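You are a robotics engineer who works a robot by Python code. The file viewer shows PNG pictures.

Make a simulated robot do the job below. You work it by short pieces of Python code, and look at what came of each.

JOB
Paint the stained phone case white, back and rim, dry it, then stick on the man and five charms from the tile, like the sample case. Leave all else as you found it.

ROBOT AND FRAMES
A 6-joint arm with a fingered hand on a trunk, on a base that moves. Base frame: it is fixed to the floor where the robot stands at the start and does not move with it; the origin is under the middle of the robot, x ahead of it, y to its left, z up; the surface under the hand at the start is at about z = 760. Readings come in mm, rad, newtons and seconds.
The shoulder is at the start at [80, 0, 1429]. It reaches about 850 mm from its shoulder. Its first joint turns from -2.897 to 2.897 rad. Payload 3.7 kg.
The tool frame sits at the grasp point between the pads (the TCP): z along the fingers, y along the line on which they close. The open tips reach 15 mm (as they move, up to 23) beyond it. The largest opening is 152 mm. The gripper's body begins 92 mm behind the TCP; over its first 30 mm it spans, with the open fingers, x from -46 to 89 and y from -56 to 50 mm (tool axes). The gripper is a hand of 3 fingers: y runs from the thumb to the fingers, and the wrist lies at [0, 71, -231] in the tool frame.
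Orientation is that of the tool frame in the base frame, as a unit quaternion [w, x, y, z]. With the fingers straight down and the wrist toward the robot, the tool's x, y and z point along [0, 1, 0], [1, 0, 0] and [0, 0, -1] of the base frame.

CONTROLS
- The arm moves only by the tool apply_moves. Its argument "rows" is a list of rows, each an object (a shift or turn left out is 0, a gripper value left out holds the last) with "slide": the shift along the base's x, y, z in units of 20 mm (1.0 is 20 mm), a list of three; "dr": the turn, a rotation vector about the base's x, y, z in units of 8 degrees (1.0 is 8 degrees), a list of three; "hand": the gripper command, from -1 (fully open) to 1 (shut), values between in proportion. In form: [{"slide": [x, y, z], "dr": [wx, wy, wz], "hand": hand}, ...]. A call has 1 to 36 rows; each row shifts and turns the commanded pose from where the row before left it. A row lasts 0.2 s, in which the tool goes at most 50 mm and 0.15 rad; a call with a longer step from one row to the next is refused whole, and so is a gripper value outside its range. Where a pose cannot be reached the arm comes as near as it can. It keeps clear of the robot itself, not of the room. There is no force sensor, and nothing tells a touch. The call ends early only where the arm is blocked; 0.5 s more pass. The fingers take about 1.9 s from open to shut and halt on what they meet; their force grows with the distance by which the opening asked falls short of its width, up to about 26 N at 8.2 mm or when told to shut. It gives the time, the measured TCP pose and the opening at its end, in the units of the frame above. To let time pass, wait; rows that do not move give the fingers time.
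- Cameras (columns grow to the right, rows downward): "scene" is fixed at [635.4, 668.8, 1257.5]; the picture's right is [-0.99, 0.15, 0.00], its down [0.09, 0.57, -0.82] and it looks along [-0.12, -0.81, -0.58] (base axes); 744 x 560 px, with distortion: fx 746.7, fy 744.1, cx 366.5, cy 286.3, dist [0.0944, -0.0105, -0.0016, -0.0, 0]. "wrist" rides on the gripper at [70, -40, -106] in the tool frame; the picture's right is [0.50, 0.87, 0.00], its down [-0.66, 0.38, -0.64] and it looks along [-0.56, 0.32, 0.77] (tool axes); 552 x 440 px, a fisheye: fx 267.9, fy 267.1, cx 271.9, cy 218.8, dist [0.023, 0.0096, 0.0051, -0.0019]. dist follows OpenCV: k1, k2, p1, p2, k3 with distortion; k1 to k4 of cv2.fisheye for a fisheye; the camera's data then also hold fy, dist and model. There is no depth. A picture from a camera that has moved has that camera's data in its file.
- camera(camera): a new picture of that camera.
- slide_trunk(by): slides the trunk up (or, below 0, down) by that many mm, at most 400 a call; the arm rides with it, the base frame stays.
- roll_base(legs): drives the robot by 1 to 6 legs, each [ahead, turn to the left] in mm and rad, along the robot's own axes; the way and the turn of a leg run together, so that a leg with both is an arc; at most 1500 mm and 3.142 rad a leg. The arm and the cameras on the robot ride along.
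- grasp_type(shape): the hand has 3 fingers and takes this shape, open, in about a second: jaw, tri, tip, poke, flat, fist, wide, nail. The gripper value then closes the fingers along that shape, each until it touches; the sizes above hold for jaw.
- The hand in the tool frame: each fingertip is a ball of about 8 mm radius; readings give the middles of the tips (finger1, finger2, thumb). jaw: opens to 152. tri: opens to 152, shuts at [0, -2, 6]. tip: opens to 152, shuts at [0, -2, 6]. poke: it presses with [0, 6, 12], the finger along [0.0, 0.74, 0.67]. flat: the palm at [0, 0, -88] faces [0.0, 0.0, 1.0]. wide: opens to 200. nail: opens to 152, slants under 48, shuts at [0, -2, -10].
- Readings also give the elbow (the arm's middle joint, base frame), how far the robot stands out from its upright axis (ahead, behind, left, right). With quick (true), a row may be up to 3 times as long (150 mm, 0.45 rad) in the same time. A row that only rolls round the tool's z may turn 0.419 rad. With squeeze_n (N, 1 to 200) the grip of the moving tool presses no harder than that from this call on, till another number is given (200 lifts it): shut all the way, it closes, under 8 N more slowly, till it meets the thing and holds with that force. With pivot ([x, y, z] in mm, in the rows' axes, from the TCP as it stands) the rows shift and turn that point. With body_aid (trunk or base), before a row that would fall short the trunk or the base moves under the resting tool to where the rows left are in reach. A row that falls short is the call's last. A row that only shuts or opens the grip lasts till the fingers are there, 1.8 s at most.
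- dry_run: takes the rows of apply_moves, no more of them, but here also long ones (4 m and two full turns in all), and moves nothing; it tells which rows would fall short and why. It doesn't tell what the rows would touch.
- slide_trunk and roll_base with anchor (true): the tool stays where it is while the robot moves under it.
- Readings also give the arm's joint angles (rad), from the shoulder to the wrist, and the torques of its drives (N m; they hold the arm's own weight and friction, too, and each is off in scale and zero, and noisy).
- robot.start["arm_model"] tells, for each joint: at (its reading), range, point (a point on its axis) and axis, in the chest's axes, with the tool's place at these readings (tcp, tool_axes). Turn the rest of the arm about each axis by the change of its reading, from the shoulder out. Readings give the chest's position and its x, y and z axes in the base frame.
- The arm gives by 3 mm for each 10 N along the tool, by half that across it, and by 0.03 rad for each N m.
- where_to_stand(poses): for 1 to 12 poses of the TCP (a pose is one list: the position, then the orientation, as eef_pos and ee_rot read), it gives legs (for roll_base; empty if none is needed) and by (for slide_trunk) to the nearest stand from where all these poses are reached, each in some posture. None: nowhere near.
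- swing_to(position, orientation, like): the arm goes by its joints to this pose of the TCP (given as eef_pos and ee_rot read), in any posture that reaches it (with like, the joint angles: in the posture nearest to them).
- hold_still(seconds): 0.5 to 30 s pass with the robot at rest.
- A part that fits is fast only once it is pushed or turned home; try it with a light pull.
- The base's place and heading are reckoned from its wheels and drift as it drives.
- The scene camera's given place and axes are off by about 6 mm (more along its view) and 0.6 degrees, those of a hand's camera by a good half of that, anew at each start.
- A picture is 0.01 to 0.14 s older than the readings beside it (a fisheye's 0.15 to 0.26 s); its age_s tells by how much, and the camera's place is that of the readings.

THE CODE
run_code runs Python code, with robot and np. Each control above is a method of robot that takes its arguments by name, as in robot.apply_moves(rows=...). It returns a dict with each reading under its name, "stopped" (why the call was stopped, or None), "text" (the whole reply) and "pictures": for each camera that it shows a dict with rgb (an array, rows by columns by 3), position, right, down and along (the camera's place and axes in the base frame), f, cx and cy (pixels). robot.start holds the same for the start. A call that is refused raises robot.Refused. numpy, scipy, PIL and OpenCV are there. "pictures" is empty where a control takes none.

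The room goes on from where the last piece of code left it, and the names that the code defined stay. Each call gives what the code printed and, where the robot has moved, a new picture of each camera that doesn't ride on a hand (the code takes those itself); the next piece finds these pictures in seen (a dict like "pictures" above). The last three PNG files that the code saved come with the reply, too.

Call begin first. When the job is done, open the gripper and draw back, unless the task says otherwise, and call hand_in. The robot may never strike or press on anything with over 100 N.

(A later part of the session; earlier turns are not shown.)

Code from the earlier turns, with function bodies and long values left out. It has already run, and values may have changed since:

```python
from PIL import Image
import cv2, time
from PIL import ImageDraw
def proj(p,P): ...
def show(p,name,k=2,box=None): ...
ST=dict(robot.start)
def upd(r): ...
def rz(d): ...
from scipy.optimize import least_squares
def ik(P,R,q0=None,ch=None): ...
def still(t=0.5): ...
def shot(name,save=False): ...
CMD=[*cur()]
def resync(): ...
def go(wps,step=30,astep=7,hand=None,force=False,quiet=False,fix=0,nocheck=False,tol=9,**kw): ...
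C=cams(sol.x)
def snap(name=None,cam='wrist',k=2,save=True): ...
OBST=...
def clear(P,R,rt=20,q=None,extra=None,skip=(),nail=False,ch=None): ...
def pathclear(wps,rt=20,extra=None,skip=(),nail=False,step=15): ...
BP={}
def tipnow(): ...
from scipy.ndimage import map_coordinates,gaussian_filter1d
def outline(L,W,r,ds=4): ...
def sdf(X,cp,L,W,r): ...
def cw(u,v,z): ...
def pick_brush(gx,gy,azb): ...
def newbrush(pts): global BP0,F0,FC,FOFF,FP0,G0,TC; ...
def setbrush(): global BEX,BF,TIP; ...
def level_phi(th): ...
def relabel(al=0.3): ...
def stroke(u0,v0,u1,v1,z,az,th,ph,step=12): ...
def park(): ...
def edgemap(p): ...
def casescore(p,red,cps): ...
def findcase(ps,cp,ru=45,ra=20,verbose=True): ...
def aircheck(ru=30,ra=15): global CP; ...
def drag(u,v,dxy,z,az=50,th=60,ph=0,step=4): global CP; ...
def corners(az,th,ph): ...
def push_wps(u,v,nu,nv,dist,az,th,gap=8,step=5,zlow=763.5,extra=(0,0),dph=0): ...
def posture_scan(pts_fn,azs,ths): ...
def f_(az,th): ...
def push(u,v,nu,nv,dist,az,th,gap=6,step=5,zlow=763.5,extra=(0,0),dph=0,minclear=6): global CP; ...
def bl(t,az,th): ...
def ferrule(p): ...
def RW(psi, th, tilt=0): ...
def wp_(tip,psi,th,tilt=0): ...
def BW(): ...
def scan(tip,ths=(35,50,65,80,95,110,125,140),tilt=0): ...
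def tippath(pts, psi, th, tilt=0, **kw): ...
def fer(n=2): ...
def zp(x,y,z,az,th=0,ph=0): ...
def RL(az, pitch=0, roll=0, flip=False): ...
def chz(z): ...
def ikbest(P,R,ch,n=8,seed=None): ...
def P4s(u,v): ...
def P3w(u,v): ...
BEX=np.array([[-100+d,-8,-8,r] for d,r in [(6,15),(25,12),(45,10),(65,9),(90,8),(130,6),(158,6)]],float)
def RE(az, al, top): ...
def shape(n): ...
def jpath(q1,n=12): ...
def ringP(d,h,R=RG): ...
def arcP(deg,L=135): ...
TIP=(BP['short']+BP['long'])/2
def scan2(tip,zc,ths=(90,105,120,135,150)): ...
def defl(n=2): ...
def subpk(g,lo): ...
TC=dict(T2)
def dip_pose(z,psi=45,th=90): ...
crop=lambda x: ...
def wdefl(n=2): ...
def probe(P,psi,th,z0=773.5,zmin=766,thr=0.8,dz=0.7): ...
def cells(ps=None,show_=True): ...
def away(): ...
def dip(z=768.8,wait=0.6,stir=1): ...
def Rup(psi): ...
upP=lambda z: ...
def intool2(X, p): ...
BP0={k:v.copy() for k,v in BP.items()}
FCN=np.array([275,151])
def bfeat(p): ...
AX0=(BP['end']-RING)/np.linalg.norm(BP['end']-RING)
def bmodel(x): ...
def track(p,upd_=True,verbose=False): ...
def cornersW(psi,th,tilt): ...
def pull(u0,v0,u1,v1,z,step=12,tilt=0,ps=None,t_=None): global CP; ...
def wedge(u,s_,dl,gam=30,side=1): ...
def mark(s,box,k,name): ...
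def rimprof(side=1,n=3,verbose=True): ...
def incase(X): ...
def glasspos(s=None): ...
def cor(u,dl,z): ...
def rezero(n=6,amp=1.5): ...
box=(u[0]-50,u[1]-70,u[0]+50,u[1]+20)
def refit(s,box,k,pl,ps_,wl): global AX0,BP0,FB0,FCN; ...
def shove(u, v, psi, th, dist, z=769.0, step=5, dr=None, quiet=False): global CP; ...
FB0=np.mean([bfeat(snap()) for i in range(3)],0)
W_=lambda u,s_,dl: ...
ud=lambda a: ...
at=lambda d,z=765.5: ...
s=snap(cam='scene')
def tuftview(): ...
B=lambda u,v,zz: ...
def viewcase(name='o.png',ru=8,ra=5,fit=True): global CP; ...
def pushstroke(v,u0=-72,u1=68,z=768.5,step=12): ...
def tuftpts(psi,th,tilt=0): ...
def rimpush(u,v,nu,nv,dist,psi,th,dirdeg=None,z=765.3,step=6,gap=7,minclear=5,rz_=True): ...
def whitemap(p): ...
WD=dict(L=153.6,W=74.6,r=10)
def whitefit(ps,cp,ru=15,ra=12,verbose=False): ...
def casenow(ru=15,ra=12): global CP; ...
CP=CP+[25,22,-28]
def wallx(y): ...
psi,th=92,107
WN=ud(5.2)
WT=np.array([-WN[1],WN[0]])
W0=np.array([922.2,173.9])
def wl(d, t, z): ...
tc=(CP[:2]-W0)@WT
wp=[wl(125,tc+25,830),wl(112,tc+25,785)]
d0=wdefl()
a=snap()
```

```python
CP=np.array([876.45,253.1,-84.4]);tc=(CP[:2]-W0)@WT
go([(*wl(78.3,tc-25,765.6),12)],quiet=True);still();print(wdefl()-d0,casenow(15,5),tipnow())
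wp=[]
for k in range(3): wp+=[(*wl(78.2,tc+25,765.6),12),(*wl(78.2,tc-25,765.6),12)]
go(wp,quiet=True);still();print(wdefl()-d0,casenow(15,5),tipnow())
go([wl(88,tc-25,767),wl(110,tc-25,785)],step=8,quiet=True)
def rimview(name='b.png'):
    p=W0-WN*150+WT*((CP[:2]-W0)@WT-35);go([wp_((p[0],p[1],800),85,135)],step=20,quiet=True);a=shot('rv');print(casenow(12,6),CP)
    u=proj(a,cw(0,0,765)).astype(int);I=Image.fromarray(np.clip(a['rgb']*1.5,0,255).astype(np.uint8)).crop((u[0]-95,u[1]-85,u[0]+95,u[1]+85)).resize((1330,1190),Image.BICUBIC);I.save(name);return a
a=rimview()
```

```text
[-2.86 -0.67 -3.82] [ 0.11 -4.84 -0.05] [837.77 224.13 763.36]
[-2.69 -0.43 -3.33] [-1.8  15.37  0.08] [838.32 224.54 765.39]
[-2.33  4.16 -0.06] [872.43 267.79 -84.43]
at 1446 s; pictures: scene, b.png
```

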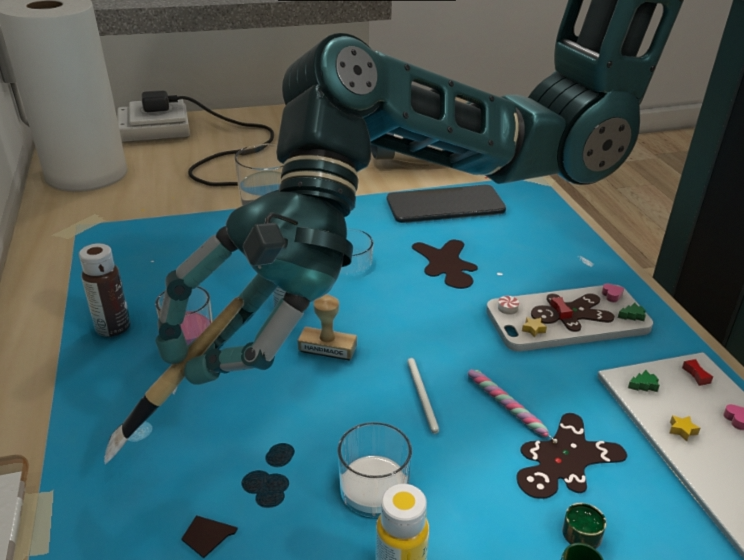

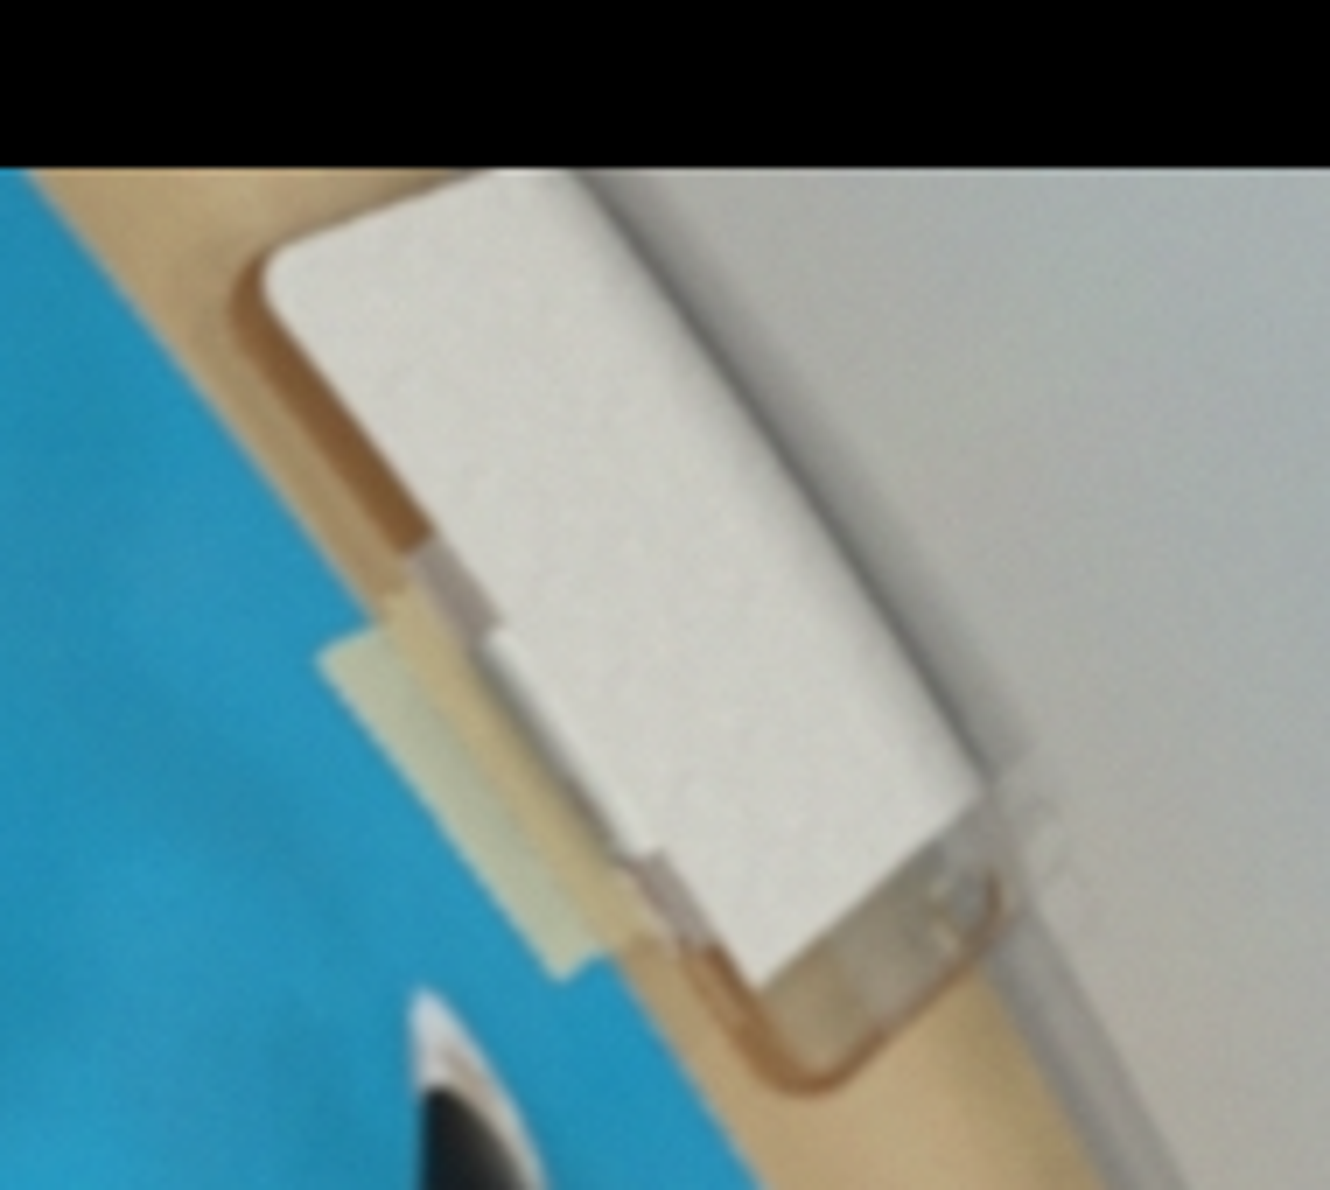

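```python
def tcase(): return (CP[:2]-W0)@WT
def rimstroke(t0,t1,d=78.2,z=765.6,step=12,out=6,trk=True):
    # t0,t1 along the wall, relative to the case centre
    tc=tcase();sg=np.sign(t1-t0)
    wp=[(*wl(d+out,tc+t0-sg*3,z+0.5),30),(*wl(d+1.5,tc+t0-sg*1,z),6),(*wl(d,tc+t0+sg*3,z),6),(*wl(d,tc+t1,z),step),(*wl(d+out,tc+t1+sg*2,z+0.5),8)]
    go(wp,quiet=True)
    if trk:
        still();return casenow(12,4)
def rimstart(t0,d=90):
    tc=tcase();t=tipnow();wp=[wl(d+25,tc+t0,830)] if t[2]>805 else []
    go(wp+[wl(d,tc+t0,785),(*wl(d,tc+t0,772),10)],step=25,quiet=True);rezero(4);go([wl(d,tc+t0,766)],step=4,quiet=True)
psi,th=92,107
print(pathclear([wl(90,tcase()+68,785),wl(78,tcase()+68,765)],12,BEX[1:]))
rimstart(60)
for k in range(3):
    print(rimstroke(64,5),rimstroke(-64,-25),tcase())
go([(CMD[0]+[-15,0,20],None)],step=10,quiet=True)
def rimview(name='b.png'):
    p=W0-WN*125+WT*((CP[:2]-W0)@WT+10);go([wp_((p[0],p[1],805),85,138)],step=20,quiet=True);a=shot('rv');print(casenow(12,6),CP)
    u=proj(a,cw(0,0,765)).astype(int);I=Image.fromarray(np.clip(a['rgb']*1.5,0,255).astype(np.uint8)).crop((u[0]-95,u[1]-85,u[0]+95,u[1]+85)).resize((1140,1020),Image.BICUBIC);I.save(name);return a
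a=rimview()
```

```text
((np.float64(67.7), 'wall', 9, array([803., 303., 856.])), np.float64(0.0), array([-0.34,  0.86,  0.  ,  0.69,  0.86, -1.49,  1.08]))
rezero [ 0.77 -1.15 -0.08] [-0.15  0.27  0.03] sd [0.33 0.58 0.89]
[  3.3  -13.88   0.25] [-1.28  2.45 -0.36] 86.45054514817444
[ 1.14 -7.96  0.08] [-2.17  5.43 -2.08] 84.02321833802426
[ 1.64 -2.81  2.14] [-2.21  0.13 -1.97] 81.40740014160693
[1.61 1.4  2.01] [874.47 252.55 -84.35]
at 1474 s; pictures: scene, b.png
```

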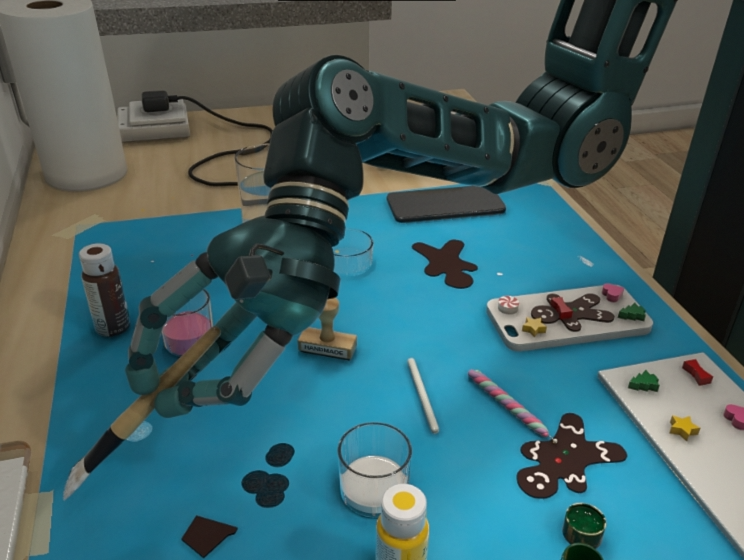

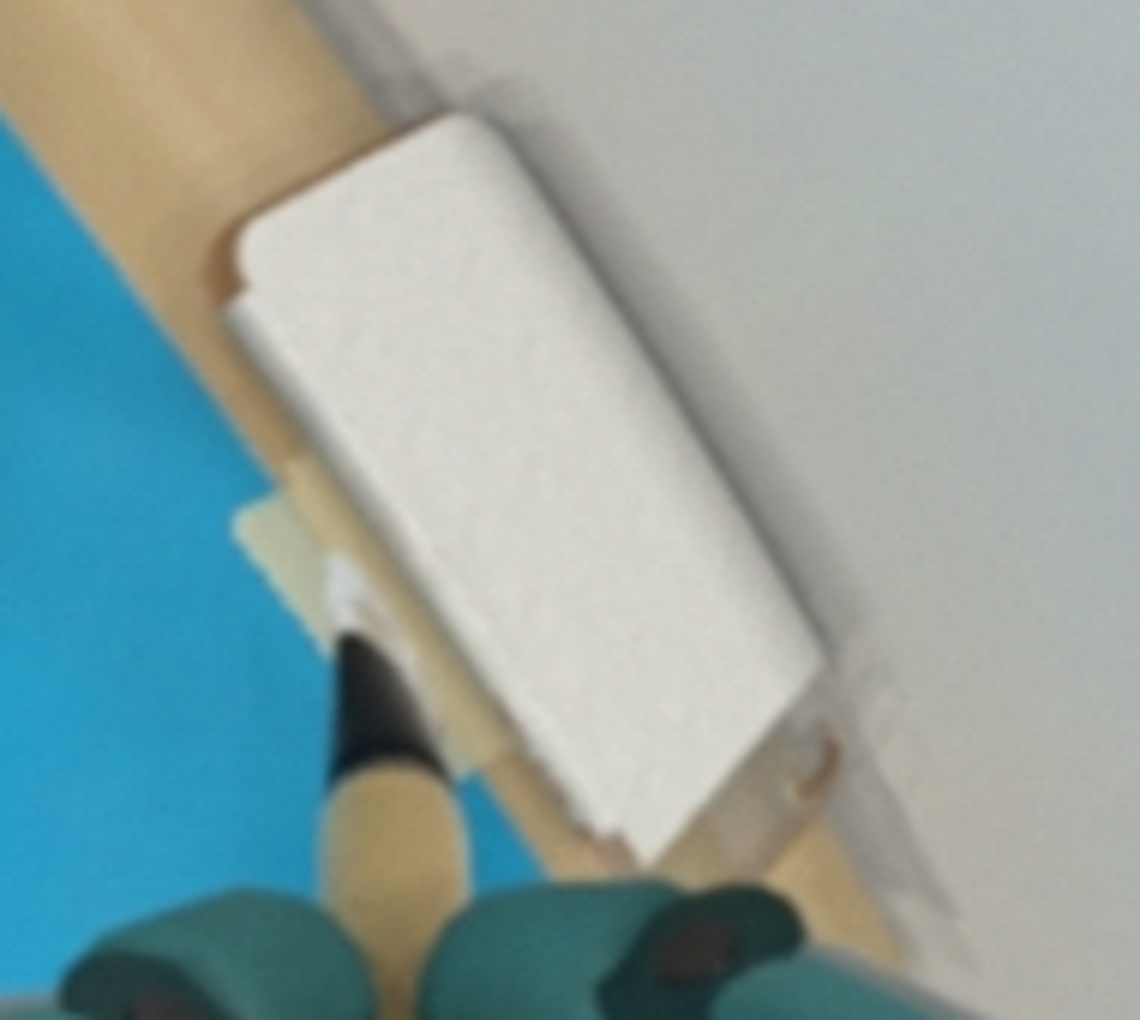

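```python
def spheres(psi,th):
    cs,ax=cornersW(psi,th,0);e=(cs[1]-cs[0])/np.linalg.norm(cs[1]-cs[0]);up_=RW(psi,th)[:,0]
    return np.array([-11*e,0*e,11*e])+up_*3.8
def cornerstroke(su,sv,k,phi0,phi1,pen=2.8,z=765.3,n=4,trk=True,Re=16.4,dirsign=1):
    # corner (su,sv) of the case; k: tuft sphere used; phi: world azimuths of the rim normal at start and end
    c=cw(su*67,sv*26.6,0)[:2];S=spheres(psi,th)[k][:2]
    at=lambda ph,pn,zz=z:wp_((*(c+ud(ph)*(Re-pn)-S),zz),psi,th)
    wp=[(*at(phi0,-6,z+0.5),25),(*at(phi0,-1),6)]
    for i,ph in enumerate(np.linspace(phi0,phi1,n+1)):
        wp.append((*at(ph,pen if i else pen*0.6),8))
    wp+=[(*at(phi1,-6,z+0.5),8),(*at((phi0+phi1)/2,-8,z+0.5),12)]
    go(wp,quiet=True)
    if trk: still();return casenow(8,4)
dip();still();track(snap(),False,True)
psi,th=82,108
rimstart(80,d=95)
for k in range(5): print(cornerstroke(-1,-1,0,165,125),tcase())
go([(CMD[0]+[-15,0,20],None)],step=10,quiet=True);a=rimview()
```

```text
feat [  0.82  -2.34   3.62 -10.64] tip moved [0.2  1.   4.07] slide in -4.1
rezero [-0.03  0.38 -0.38] [0.1  0.25 0.36] sd [0.44 0.61 0.8 ]
[ 1.74  0.93 -0.07] 83.42309529565283
[ 0.15 -3.36 -0.04] 80.06417409070605
[-1.33 -2.1  -0.09] 78.09790247656446
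[ 1.41 -0.44 -0.06] 77.53087351325222
[-0.74 -2.75  0.25] 74.85705467098248
[ 0.69  0.84 -0.01] [876.39 245.67 -84.38]
at 1508 s; pictures: scene, b.png
```

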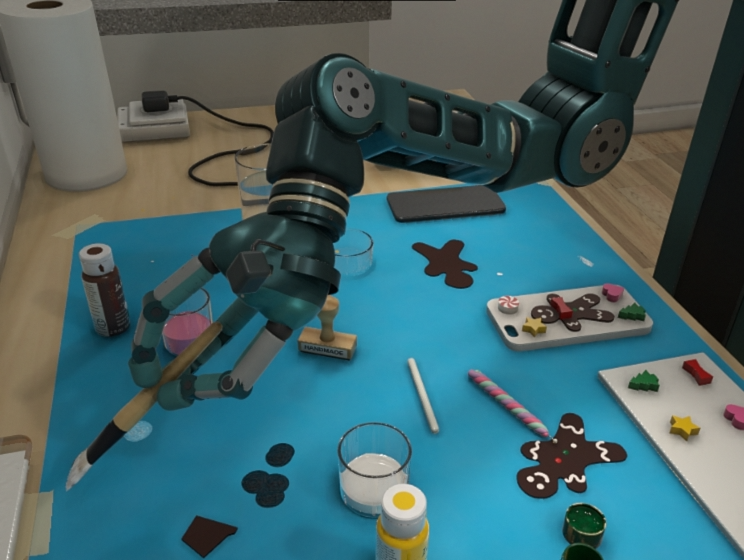

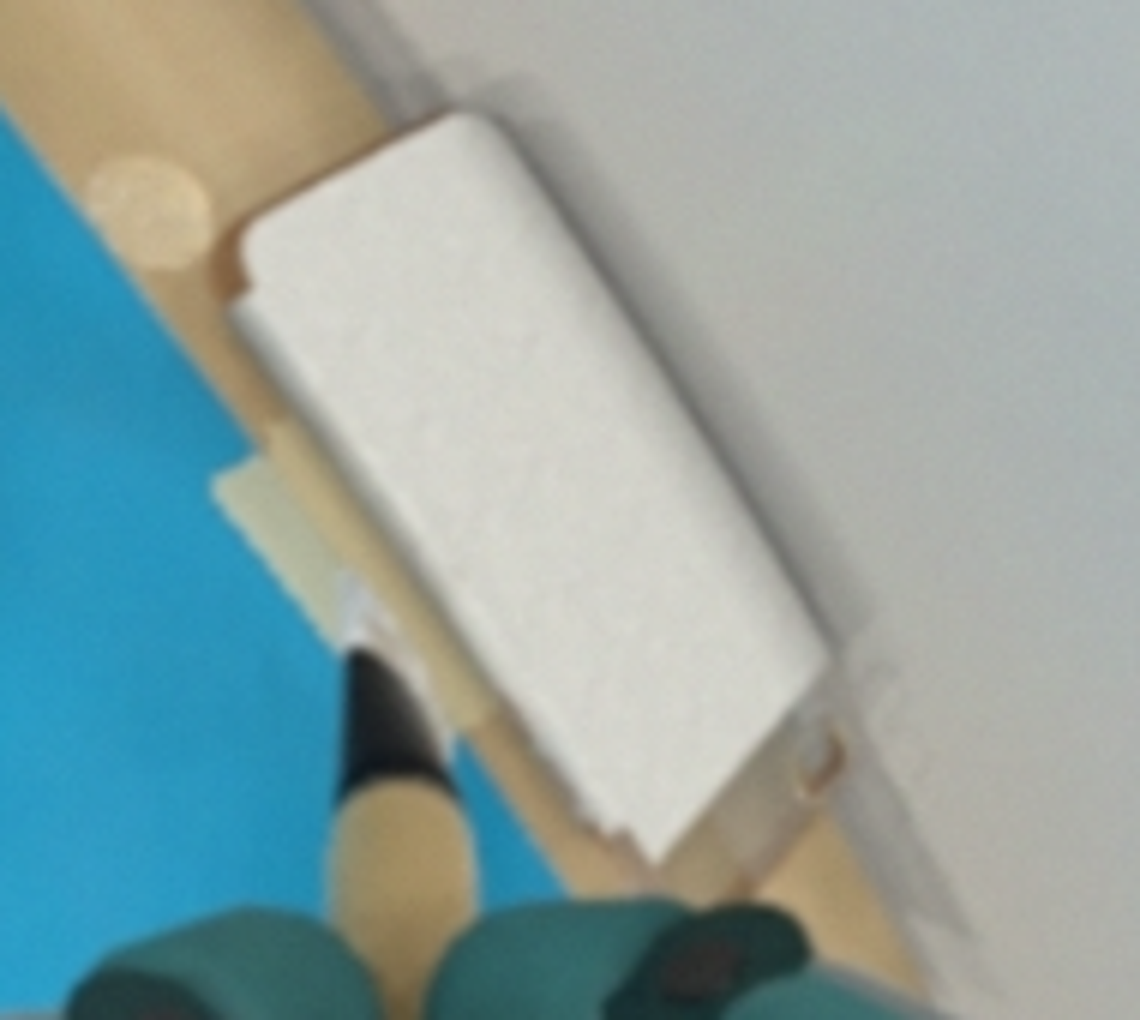

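```python
def measure_brush():
    global a,s,box
    go([(CMD[0]+[0,0,max(0.1,825-tipnow()[2])],None),wp_((700,215,830),60,105),wp_((680,195,830),15,90)],step=25,quiet=True);rezero(6)
    a=shot('bm');s=snap(cam='scene');u=proj(s,tipnow()).astype(int);box=(int(u[0])-50,int(u[1])-70,int(u[0])+50,int(u[1])+20);mark(s,box,10,'o.png')
    I=Image.fromarray(np.clip(a['rgb']*1.3,0,255).astype(np.uint8)).crop((215,90,335,360)).resize((720,1620),Image.BICUBIC);D=ImageDraw.Draw(I)
    for k,c in [('short','red'),('long','lime'),('end','yellow')]:
        v=(proj(TC,BP[k])-[215,90]+0.5)*6;D.ellipse([v[0]-4,v[1]-4,v[0]+4,v[1]+4],fill=c)
    I.save('b.png');print(bfeat(a)-FB0,ST['finger_gap'],ST['fingertips'])
measure_brush()
```

```text
rezero [-0.25  0.71 -1.34] [-0.5  -0.31 -0.18] sd [0.52 0.76 0.6 ]
[  0.56  -2.75  -0.05 -12.95] 11.2 [[10.4, 5.9, 5.1], [-10.3, 6.1, 4.6], [0.4, -11.0, 4.8]]
at 1516 s; pictures: scene, o.png, b.png
```

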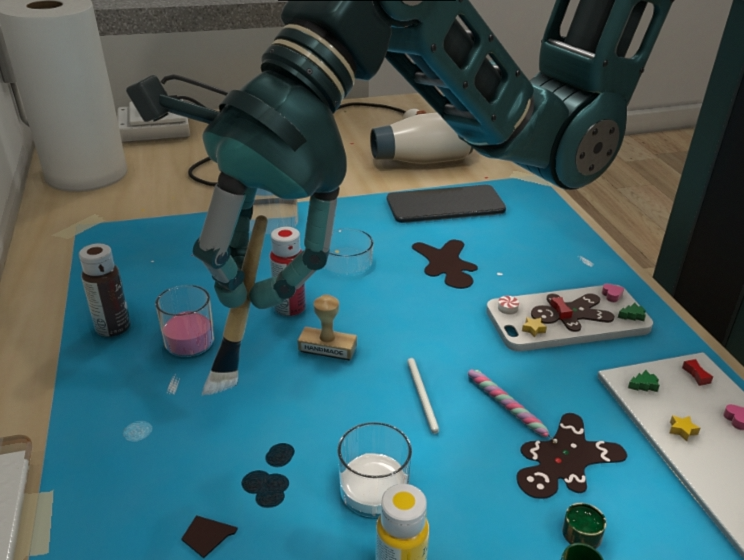

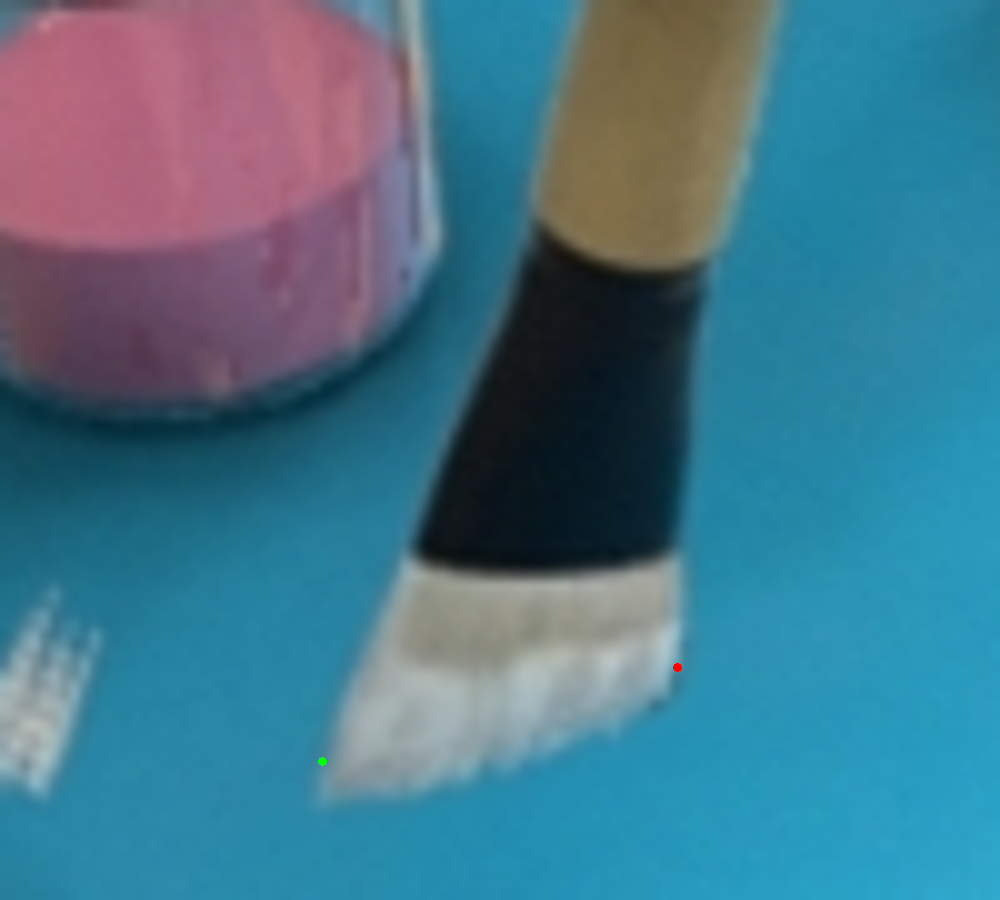

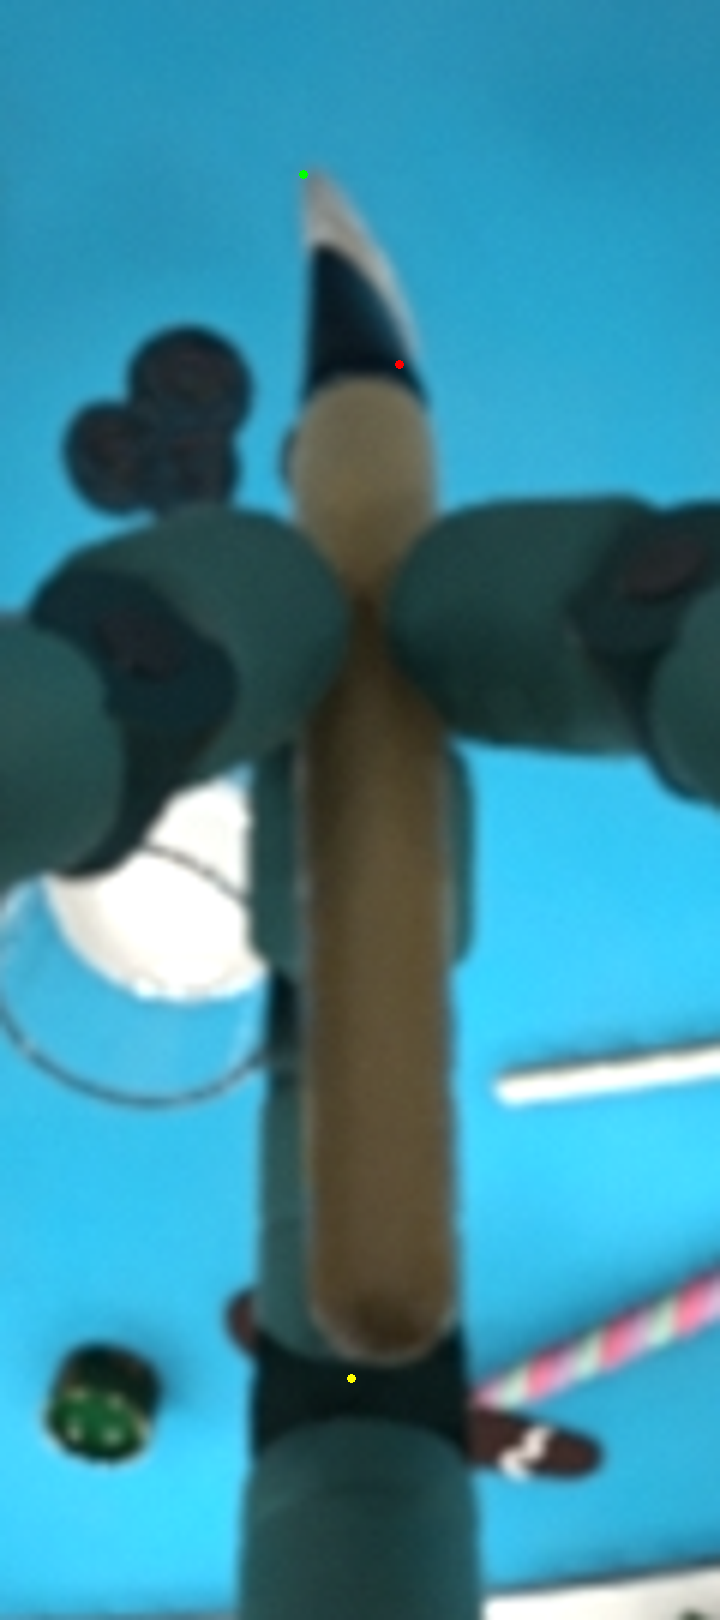

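```python
def bfeat(p):
    im=cv2.GaussianBlur(p['rgb'].astype(np.float32),(0,0),0.5);v=im.sum(2)
    x0,y0=FCN[0]-22,FCN[1]-24;sub=v[y0:y0+42,x0:x0+44]
    sm=cv2.GaussianBlur(sub,(0,0),2);j,i=np.unravel_index(sm.argmin(),sm.shape);ref=sm.min()
    hi=np.percentile(sub,40);w=np.clip((ref+0.7*(hi-ref)-sub)/(0.4*(hi-ref)),0,1)
    n,lab=cv2.connectedComponents((w>0.3).astype(np.uint8));m=cv2.dilate((lab==lab[j,i]).astype(np.uint8),np.ones((3,3),np.uint8));w=w*m
    yy,xx=np.mgrid[:42,:44];cx,cy=(w*xx).sum()/w.sum()+x0,(w*yy).sum()/w.sum()+y0
    y=cv2.GaussianBlur((im[...,0]-im[...,1])/(im[...,0]+im[...,1]+20),(0,0),1.0)
    pr=y[250:275,245:305].mean(0);w_=np.clip(pr-pr.max()*0.4,0,0.02);xe=(w_*np.arange(245,305)).sum()/w_.sum()
    pr=y[270:345,int(round(xe))-4:int(round(xe))+5].mean(1);bot=subpk(-np.gradient(pr),270)
    return np.array([cx,cy,xe,bot])
FCN=np.array([274,146])
refit(s,box,10,(318,800),(672,700),(312,165))
def creep(n=2):
    # update only the axial slide, from the handle's end
    b=np.median([bfeat(snap())[3] for i in range(n)]);m0=bmodel([0,0,0])[1][3]
    x=least_squares(lambda x:bmodel([0,0,x[0]])[1][3]-m0-(b-FB0[3]),[0.]).x[0]
    if abs(x)>9: raise Exception('brush slid %.1f'%x)
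    BP.update({k:v+AX0*x for k,v in BP0.items()});setbrush();return round(x,1)
print(creep(),[bfeat(C[k])-FB0 for k in ['rv','bm']])
```

```text
long [  8.37 -11.09 108.61] [ 0.06 -0.01 -0.02 -0.06] short [-6.46 13.01 99.98] 29.583757353559047
[  0.95   0.96 104.3 ] [[ 0.14  0.5  -0.85]
 [-0.26 -0.81 -0.52]
 [-0.96  0.29  0.01]] [272.79 144.87 277.16 317.13]
-0.0 [array([-0.74, -0.16,  1.21,  0.31]), array([ 0.01, -0.01,  0.01, -0.14])]
at 1516 s; pictures: none, as the robot has not moved
```

```python
def snapwall():
    global CP
    k=int(np.round((CP[2]-5.2)/90));h=79. if k%2==0 else 38.65
    t=tcase();p=W0-WN*h+WT*t;CP=np.array([p[0],p[1],5.2+90*k])
def rimstart(t0,d=90,z=765):
    snapwall();tc=tcase();t=tipnow();wp=[wl(d+25,tc+t0,830)] if t[2]>805 else []
    go(wp+[wl(d,tc+t0,785),(*wl(d,tc+t0,772),10)],step=25,quiet=True);rezero(4);print('creep',creep());go([wl(d,tc+t0,z+0.5)],step=4,quiet=True)
def rimstroke(t0,t1,d=78.2,z=764.8,step=12,out=6,meas=False):
    snapwall();tc=tcase();sg=np.sign(t1-t0)
    wp=[(*wl(d+out,tc+t0-sg*2,z+0.5),30),(*wl(d+1.5,tc+t0-sg*1,z),6),(*wl(d,tc+t0+sg*1.5,z),6),(*wl(d,tc+t1,z),step)]
    ex=[(*wl(d+out,tc+t1+sg*2,z+0.5),8)];dd=None
    if meas: go(wp,quiet=True);still();d1=wdefl(1);go(ex,quiet=True);still();dd=d1-wdefl(1)
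    else: go(wp+ex,quiet=True);still()
    t_=tcase();casenow(14,3);return round(tcase()-t_,1),dd
dip()
psi,th=94,108
rimstart(-60)
for k in range(2): print(rimstroke(-62,-35,d=77.8,meas=True),creep())
psi,th=82,108
go([wl(95,tcase()-30,772)],step=10,quiet=True);rimstart(80,d=95)
for k in range(7):
    snapwall();print(cornerstroke(-1,-1,0,167,132,pen=3,z=764.8),tcase(),creep())
go([(CMD[0]+[-15,0,20],None)],step=10,quiet=True);a=rimview()
```

```text
rezero [-0.35 -0.5   0.53] [-0.4   0.44 -0.16] sd [0.42 0.58 0.86]
creep -0.3
(np.float64(0.1), array([-0.65, -0.09, -0.23])) -0.3
(np.float64(-0.7), array([-1.56, -0.09, -0.43])) -0.4
rezero [-0.18 -0.92  0.82] [ 0.07 -0.26  0.24] sd [0.61 0.37 0.46]
creep -0.5
[-0.64  1.19  0.45] 76.23134245031605 -0.6
[ 1.85 -0.86  0.42] 75.20353334112048 -0.6
[ 1.71 -0.12  0.42] 74.93214491323974 -0.6
[-1.05  0.37  0.32] 75.3941134113876 -0.6
[-0.42 -0.63  0.41] 74.80176911319161 -0.6
[-0.18 -1.46  0.35] 73.366768968558 -0.7
[-0.16 -2.57  0.46] 70.81755494642144 -0.8
[-0.2   0.43 -0.17] [876.7  241.32 -84.52]
at 1566 s; pictures: scene, b.png
```

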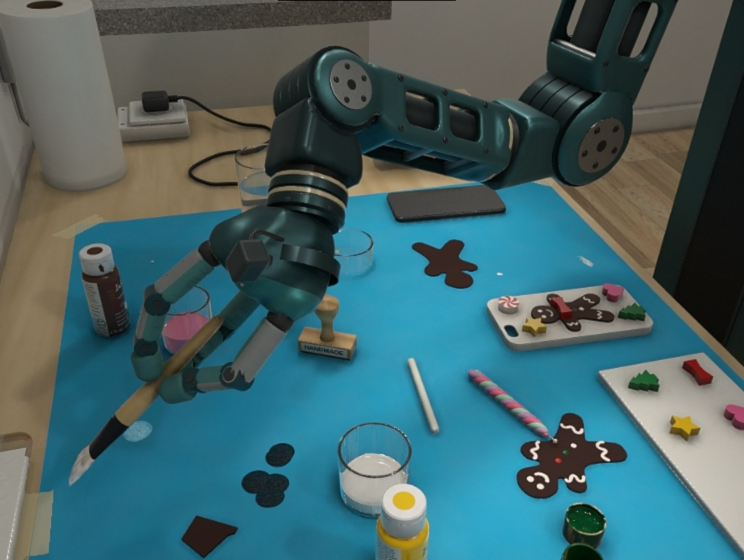

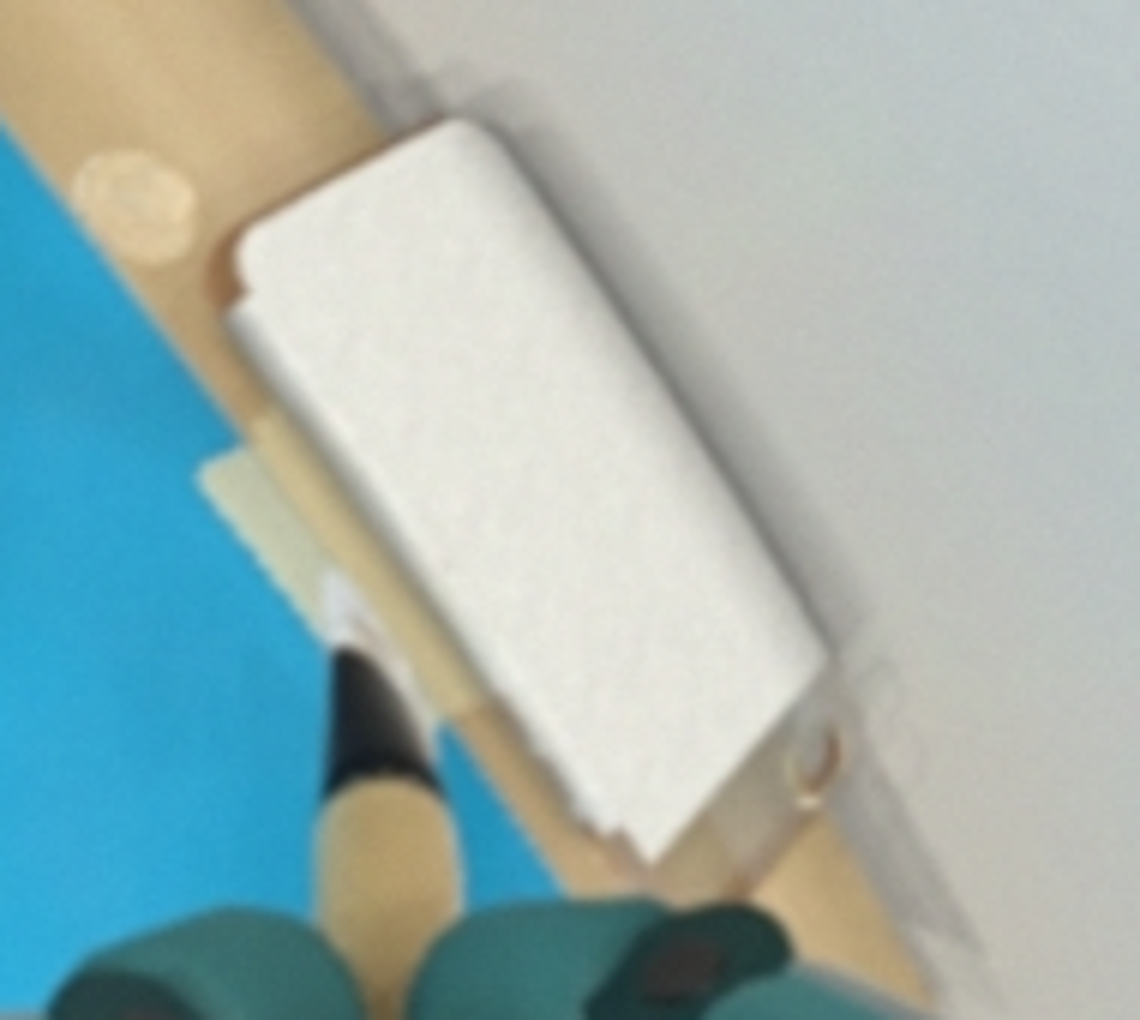

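```python
import inspect
print(psi, th, TIP, CP, tipnow())
```

```text
82 108 [  0.96   0.97 105.08] [876.7  241.32 -84.52] [790.54 244.32 803.56]
at 1566 s; pictures: none, as the robot has not moved
```

```python
a=snap('w0');s=snap('s0',cam='scene')
for n in ['BP','BEX','OBST','W0','WN','WT','TC']: print(n,globals()[n])
```

```text
BP {'end': array([ -0.58,  -0.59, -55.4 ]), 'short': array([ -6.46,  13.02, 100.77]), 'long': array([  8.38, -11.08, 109.4 ])}
BEX [[  0.72   0.73  80.09  12.  ]
 [  0.53   0.54  60.09  10.  ]
 [  0.34   0.34  40.09   9.  ]
 [  0.1    0.1   15.09   8.  ]
 [ -0.29  -0.29 -24.9    6.  ]
 [ -0.56  -0.56 -52.9    6.  ]]
OBST {'brown': (799, 10, 19, 858), 'red': (614, 1, 19, 858), 'yellow': (557, 352, 19, 858), 'green': (456, 407, 19, 856), 'pinkb': (352, 432, 24, 860), 'water': (626, -183, 37, 860), 'pinkg': (719.5, 49, 27, 816), 'dish': (542, -80, 30, 790), 'stamp': (581, 79, 15, 822), 'whiteg': (562, 264, 29, 811), 'towel': (884, -365, 60, 1020), 'whiteb': (578, 662, 19, 858), 'cap': (405, 328, 17, 782), 'socket': (790, -510, 65, 820), 'wall': (np.float64(5901.621993079852), np.float64(627.0629009889008), 5000, 2000), 'stampb': (581, 79, 36, 783)}
W0 [922.2 173.9]
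WN [1.   0.09]
WT [-0.09  1.  ]
TC {'position': array([  72.55,  -42.57, -106.64]), 'right': array([0.5 , 0.86, 0.  ]), 'down': array([-0.66,  0.39, -0.64]), 'along': array([-0.56,  0.32,  0.77]), 'f': 267.9, 'cx': 271.9, 'cy': 218.8, 'fy': 267.1, 'dist': array([ 0.02,  0.01,  0.01, -0.  ]), 'model': 'fisheye', 'age_s': 0.251, 'rgb': array([[[1, 1, 0],
        [0, 0, 0],
        [0, 0, 0],
        ...,
        [1, 2, 0],
        [0, 0, 0],
        [2, 1, 1]],

       [[0, 1, 0],
        [0, 0, 0],
        [0, 0, 0],
        ...,
        [0, 0, 0],
        [1, 1, 0],
        [1, 0, 0]],

       [[0, 1, 1],
        [0, 0, 0],
        [0, 0, 0],
        ...,
        [1, 1, 1],
        [1, 1, 0],
        [1, 0, 0]],

       ...,

       [[0, 1, 2],
        [0, 0, 1],
        [0, 0, 0],
        ...,
        [0, 0, 0],
        [0, 0, 0],
        [0, 0, 0]],

       [[0, 1, 1],
        [0, 0, 0],
        [0, 0, 0],
        ...,
        [1, 0, 1],
        [0, 0, 0],
        [0, 0, 0]],

       [[0, 0, 0],
        [1, 1, 1],
        [0, 0, 0],
        ...,
        [0, 0, 0],
        [0, 0, 0],
        [1, 1, 0]]], shape=(440, 552, 3), dtype=uint8), 'tcp': (array([621.3, 215.5, 966.1]), array([[ 0.86, -0.45,  0.25],
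       [-0.49, -0.86,  0.15],
       [ 0.15, -0.25, -0.96]]))}
at 1566 s; pictures: w0.png, s0.png
```

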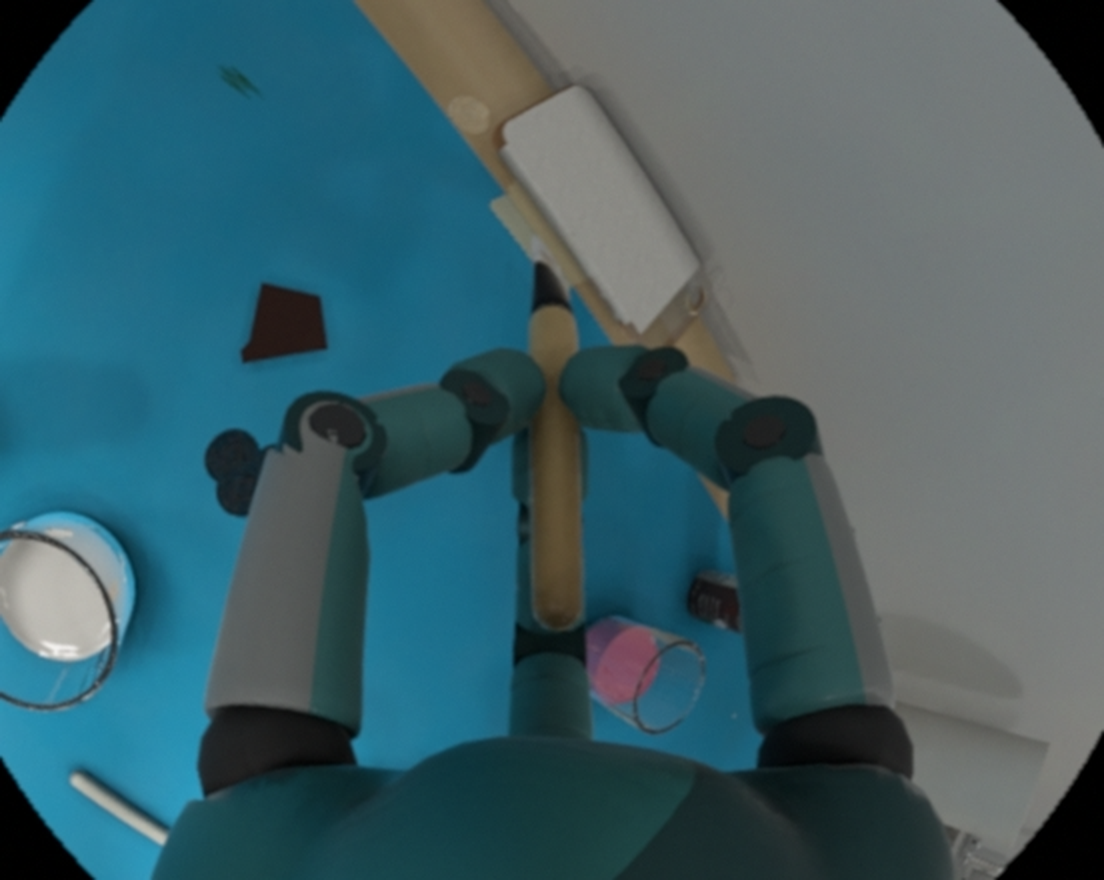

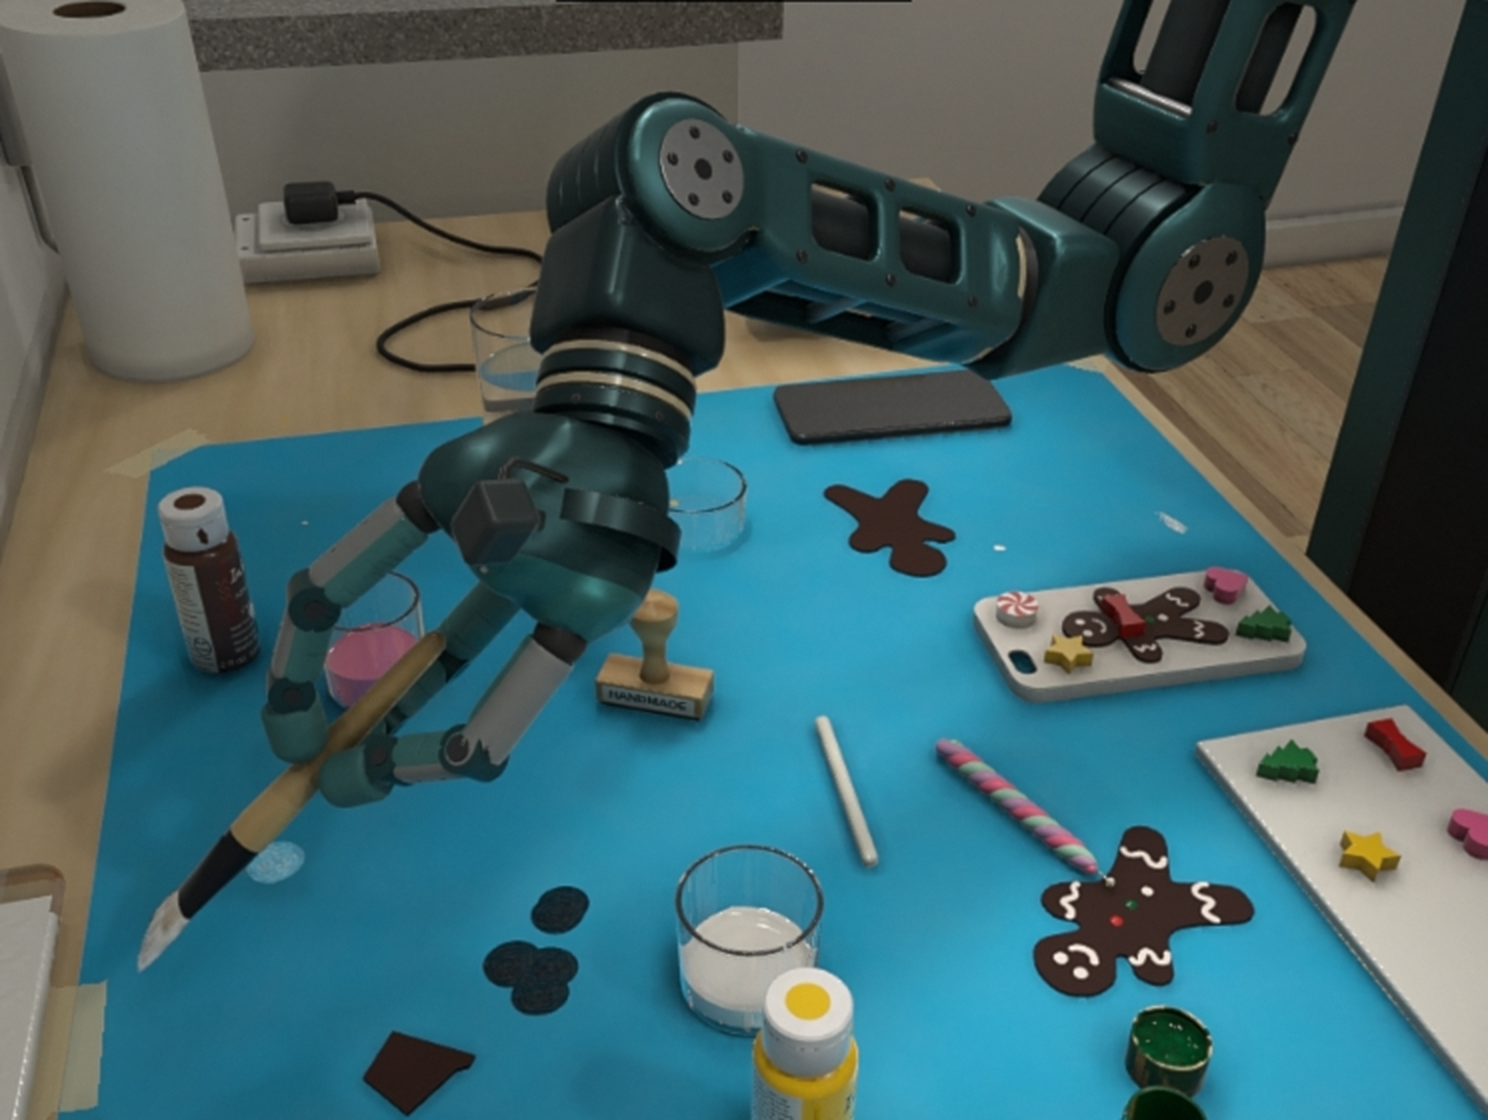

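```python
go([wp_((740,255,835),70,115)],step=25,quiet=True)
dip()
psi,th=76,132
def vstroke(u,v0=-31,v1=26,z=768.5,step=12):
    snapwall()
    B=lambda u,v,zz:wp_(cw(u,v,zz),psi,th)
    wp=[B(u,v0,830)] if tipnow()[2]>800 else []
    wp+=[B(u,v0,779),(*B(u,v0,z),4),(*B(u,v1,z),step),(*B(u,v1,z),step),(*B(u,v1-2,782),6)]
    c=pathclear(wp,12,BEX[1:])
    if c[0][0]<4 or c[1]>1: raise Exception('path %s'%(c,))
    go(wp,step=30,quiet=True);return c[0]
B=lambda u,v,zz:wp_(cw(u,v,zz),psi,th)
wp=[wp_((700,250,835),65,115),B(63,-31,830),B(63,-31,785)]
print(pathclear(wp,12,BEX[1:])[:2])
go(wp,step=25,quiet=True);rezero(4);print(creep())
a=shot('w0',True)
```

```text
((np.float64(51.6), 'whiteg', 22, array([568., 242., 930.])), np.float64(0.0))
rezero [ 0.86  0.56 -1.62] [-0.02 -0.15  0.03] sd [0.82 0.51 0.62]
-1.2
at 1581 s; pictures: scene, w0.png
```

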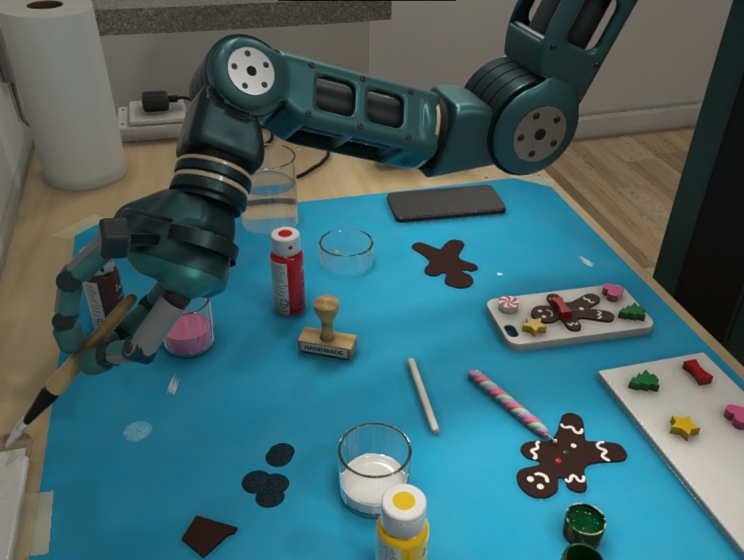

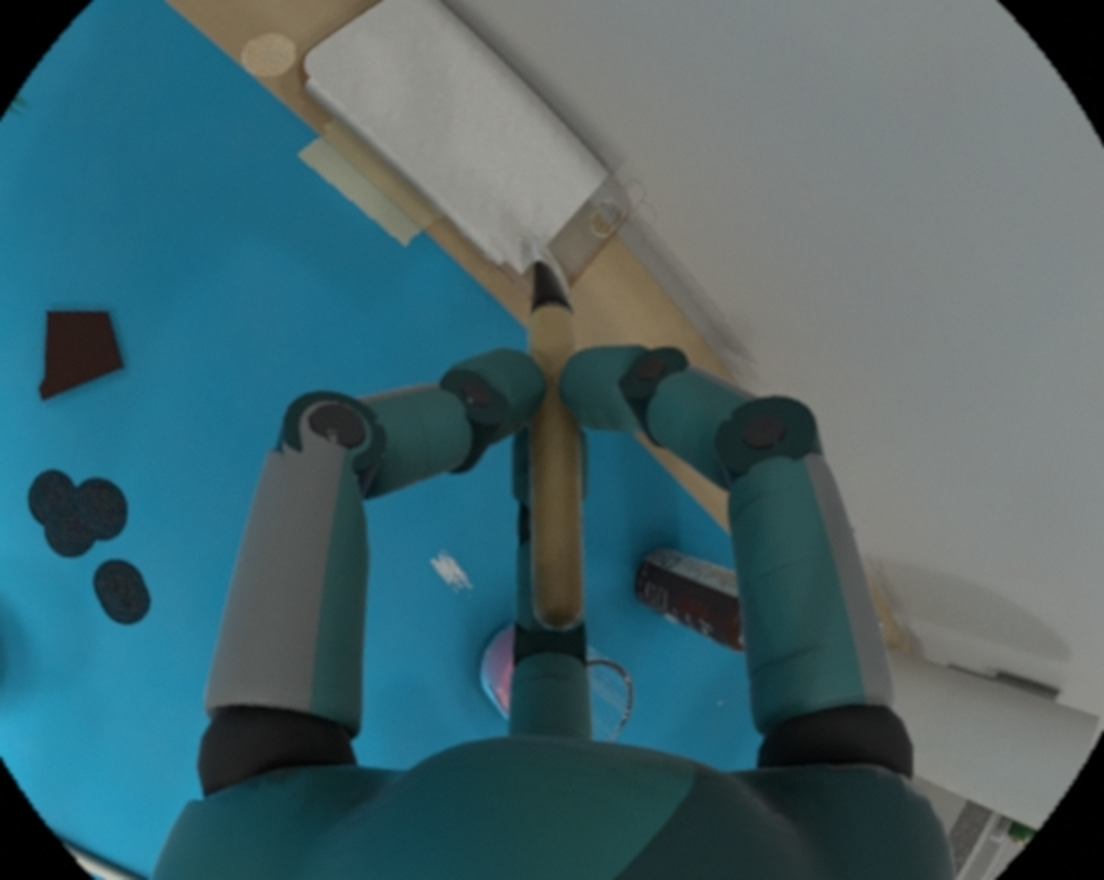

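```python
print(casenow(6,3),CP)
for i in range(2):
    print(vstroke(64),end=' ');still();print(casenow(10,5),CP)
a=viewcase('o.png')
```

```text
[-3.57 -0.02  2.59] [873.13 241.3  -81.93]
(np.float64(34.1), 'wall', 22, array([836., 167., 844.])) [-1.23  0.16  0.28] [875.99 241.83 -84.52]
(np.float64(34.1), 'wall', 22, array([836., 167., 844.])) [-1.36 -0.36  0.32] [875.84 241.57 -84.48]
[-1.12 -1.24  0.18] [874.72 240.34 -84.31]
at 1590 s; pictures: scene, o.png
```

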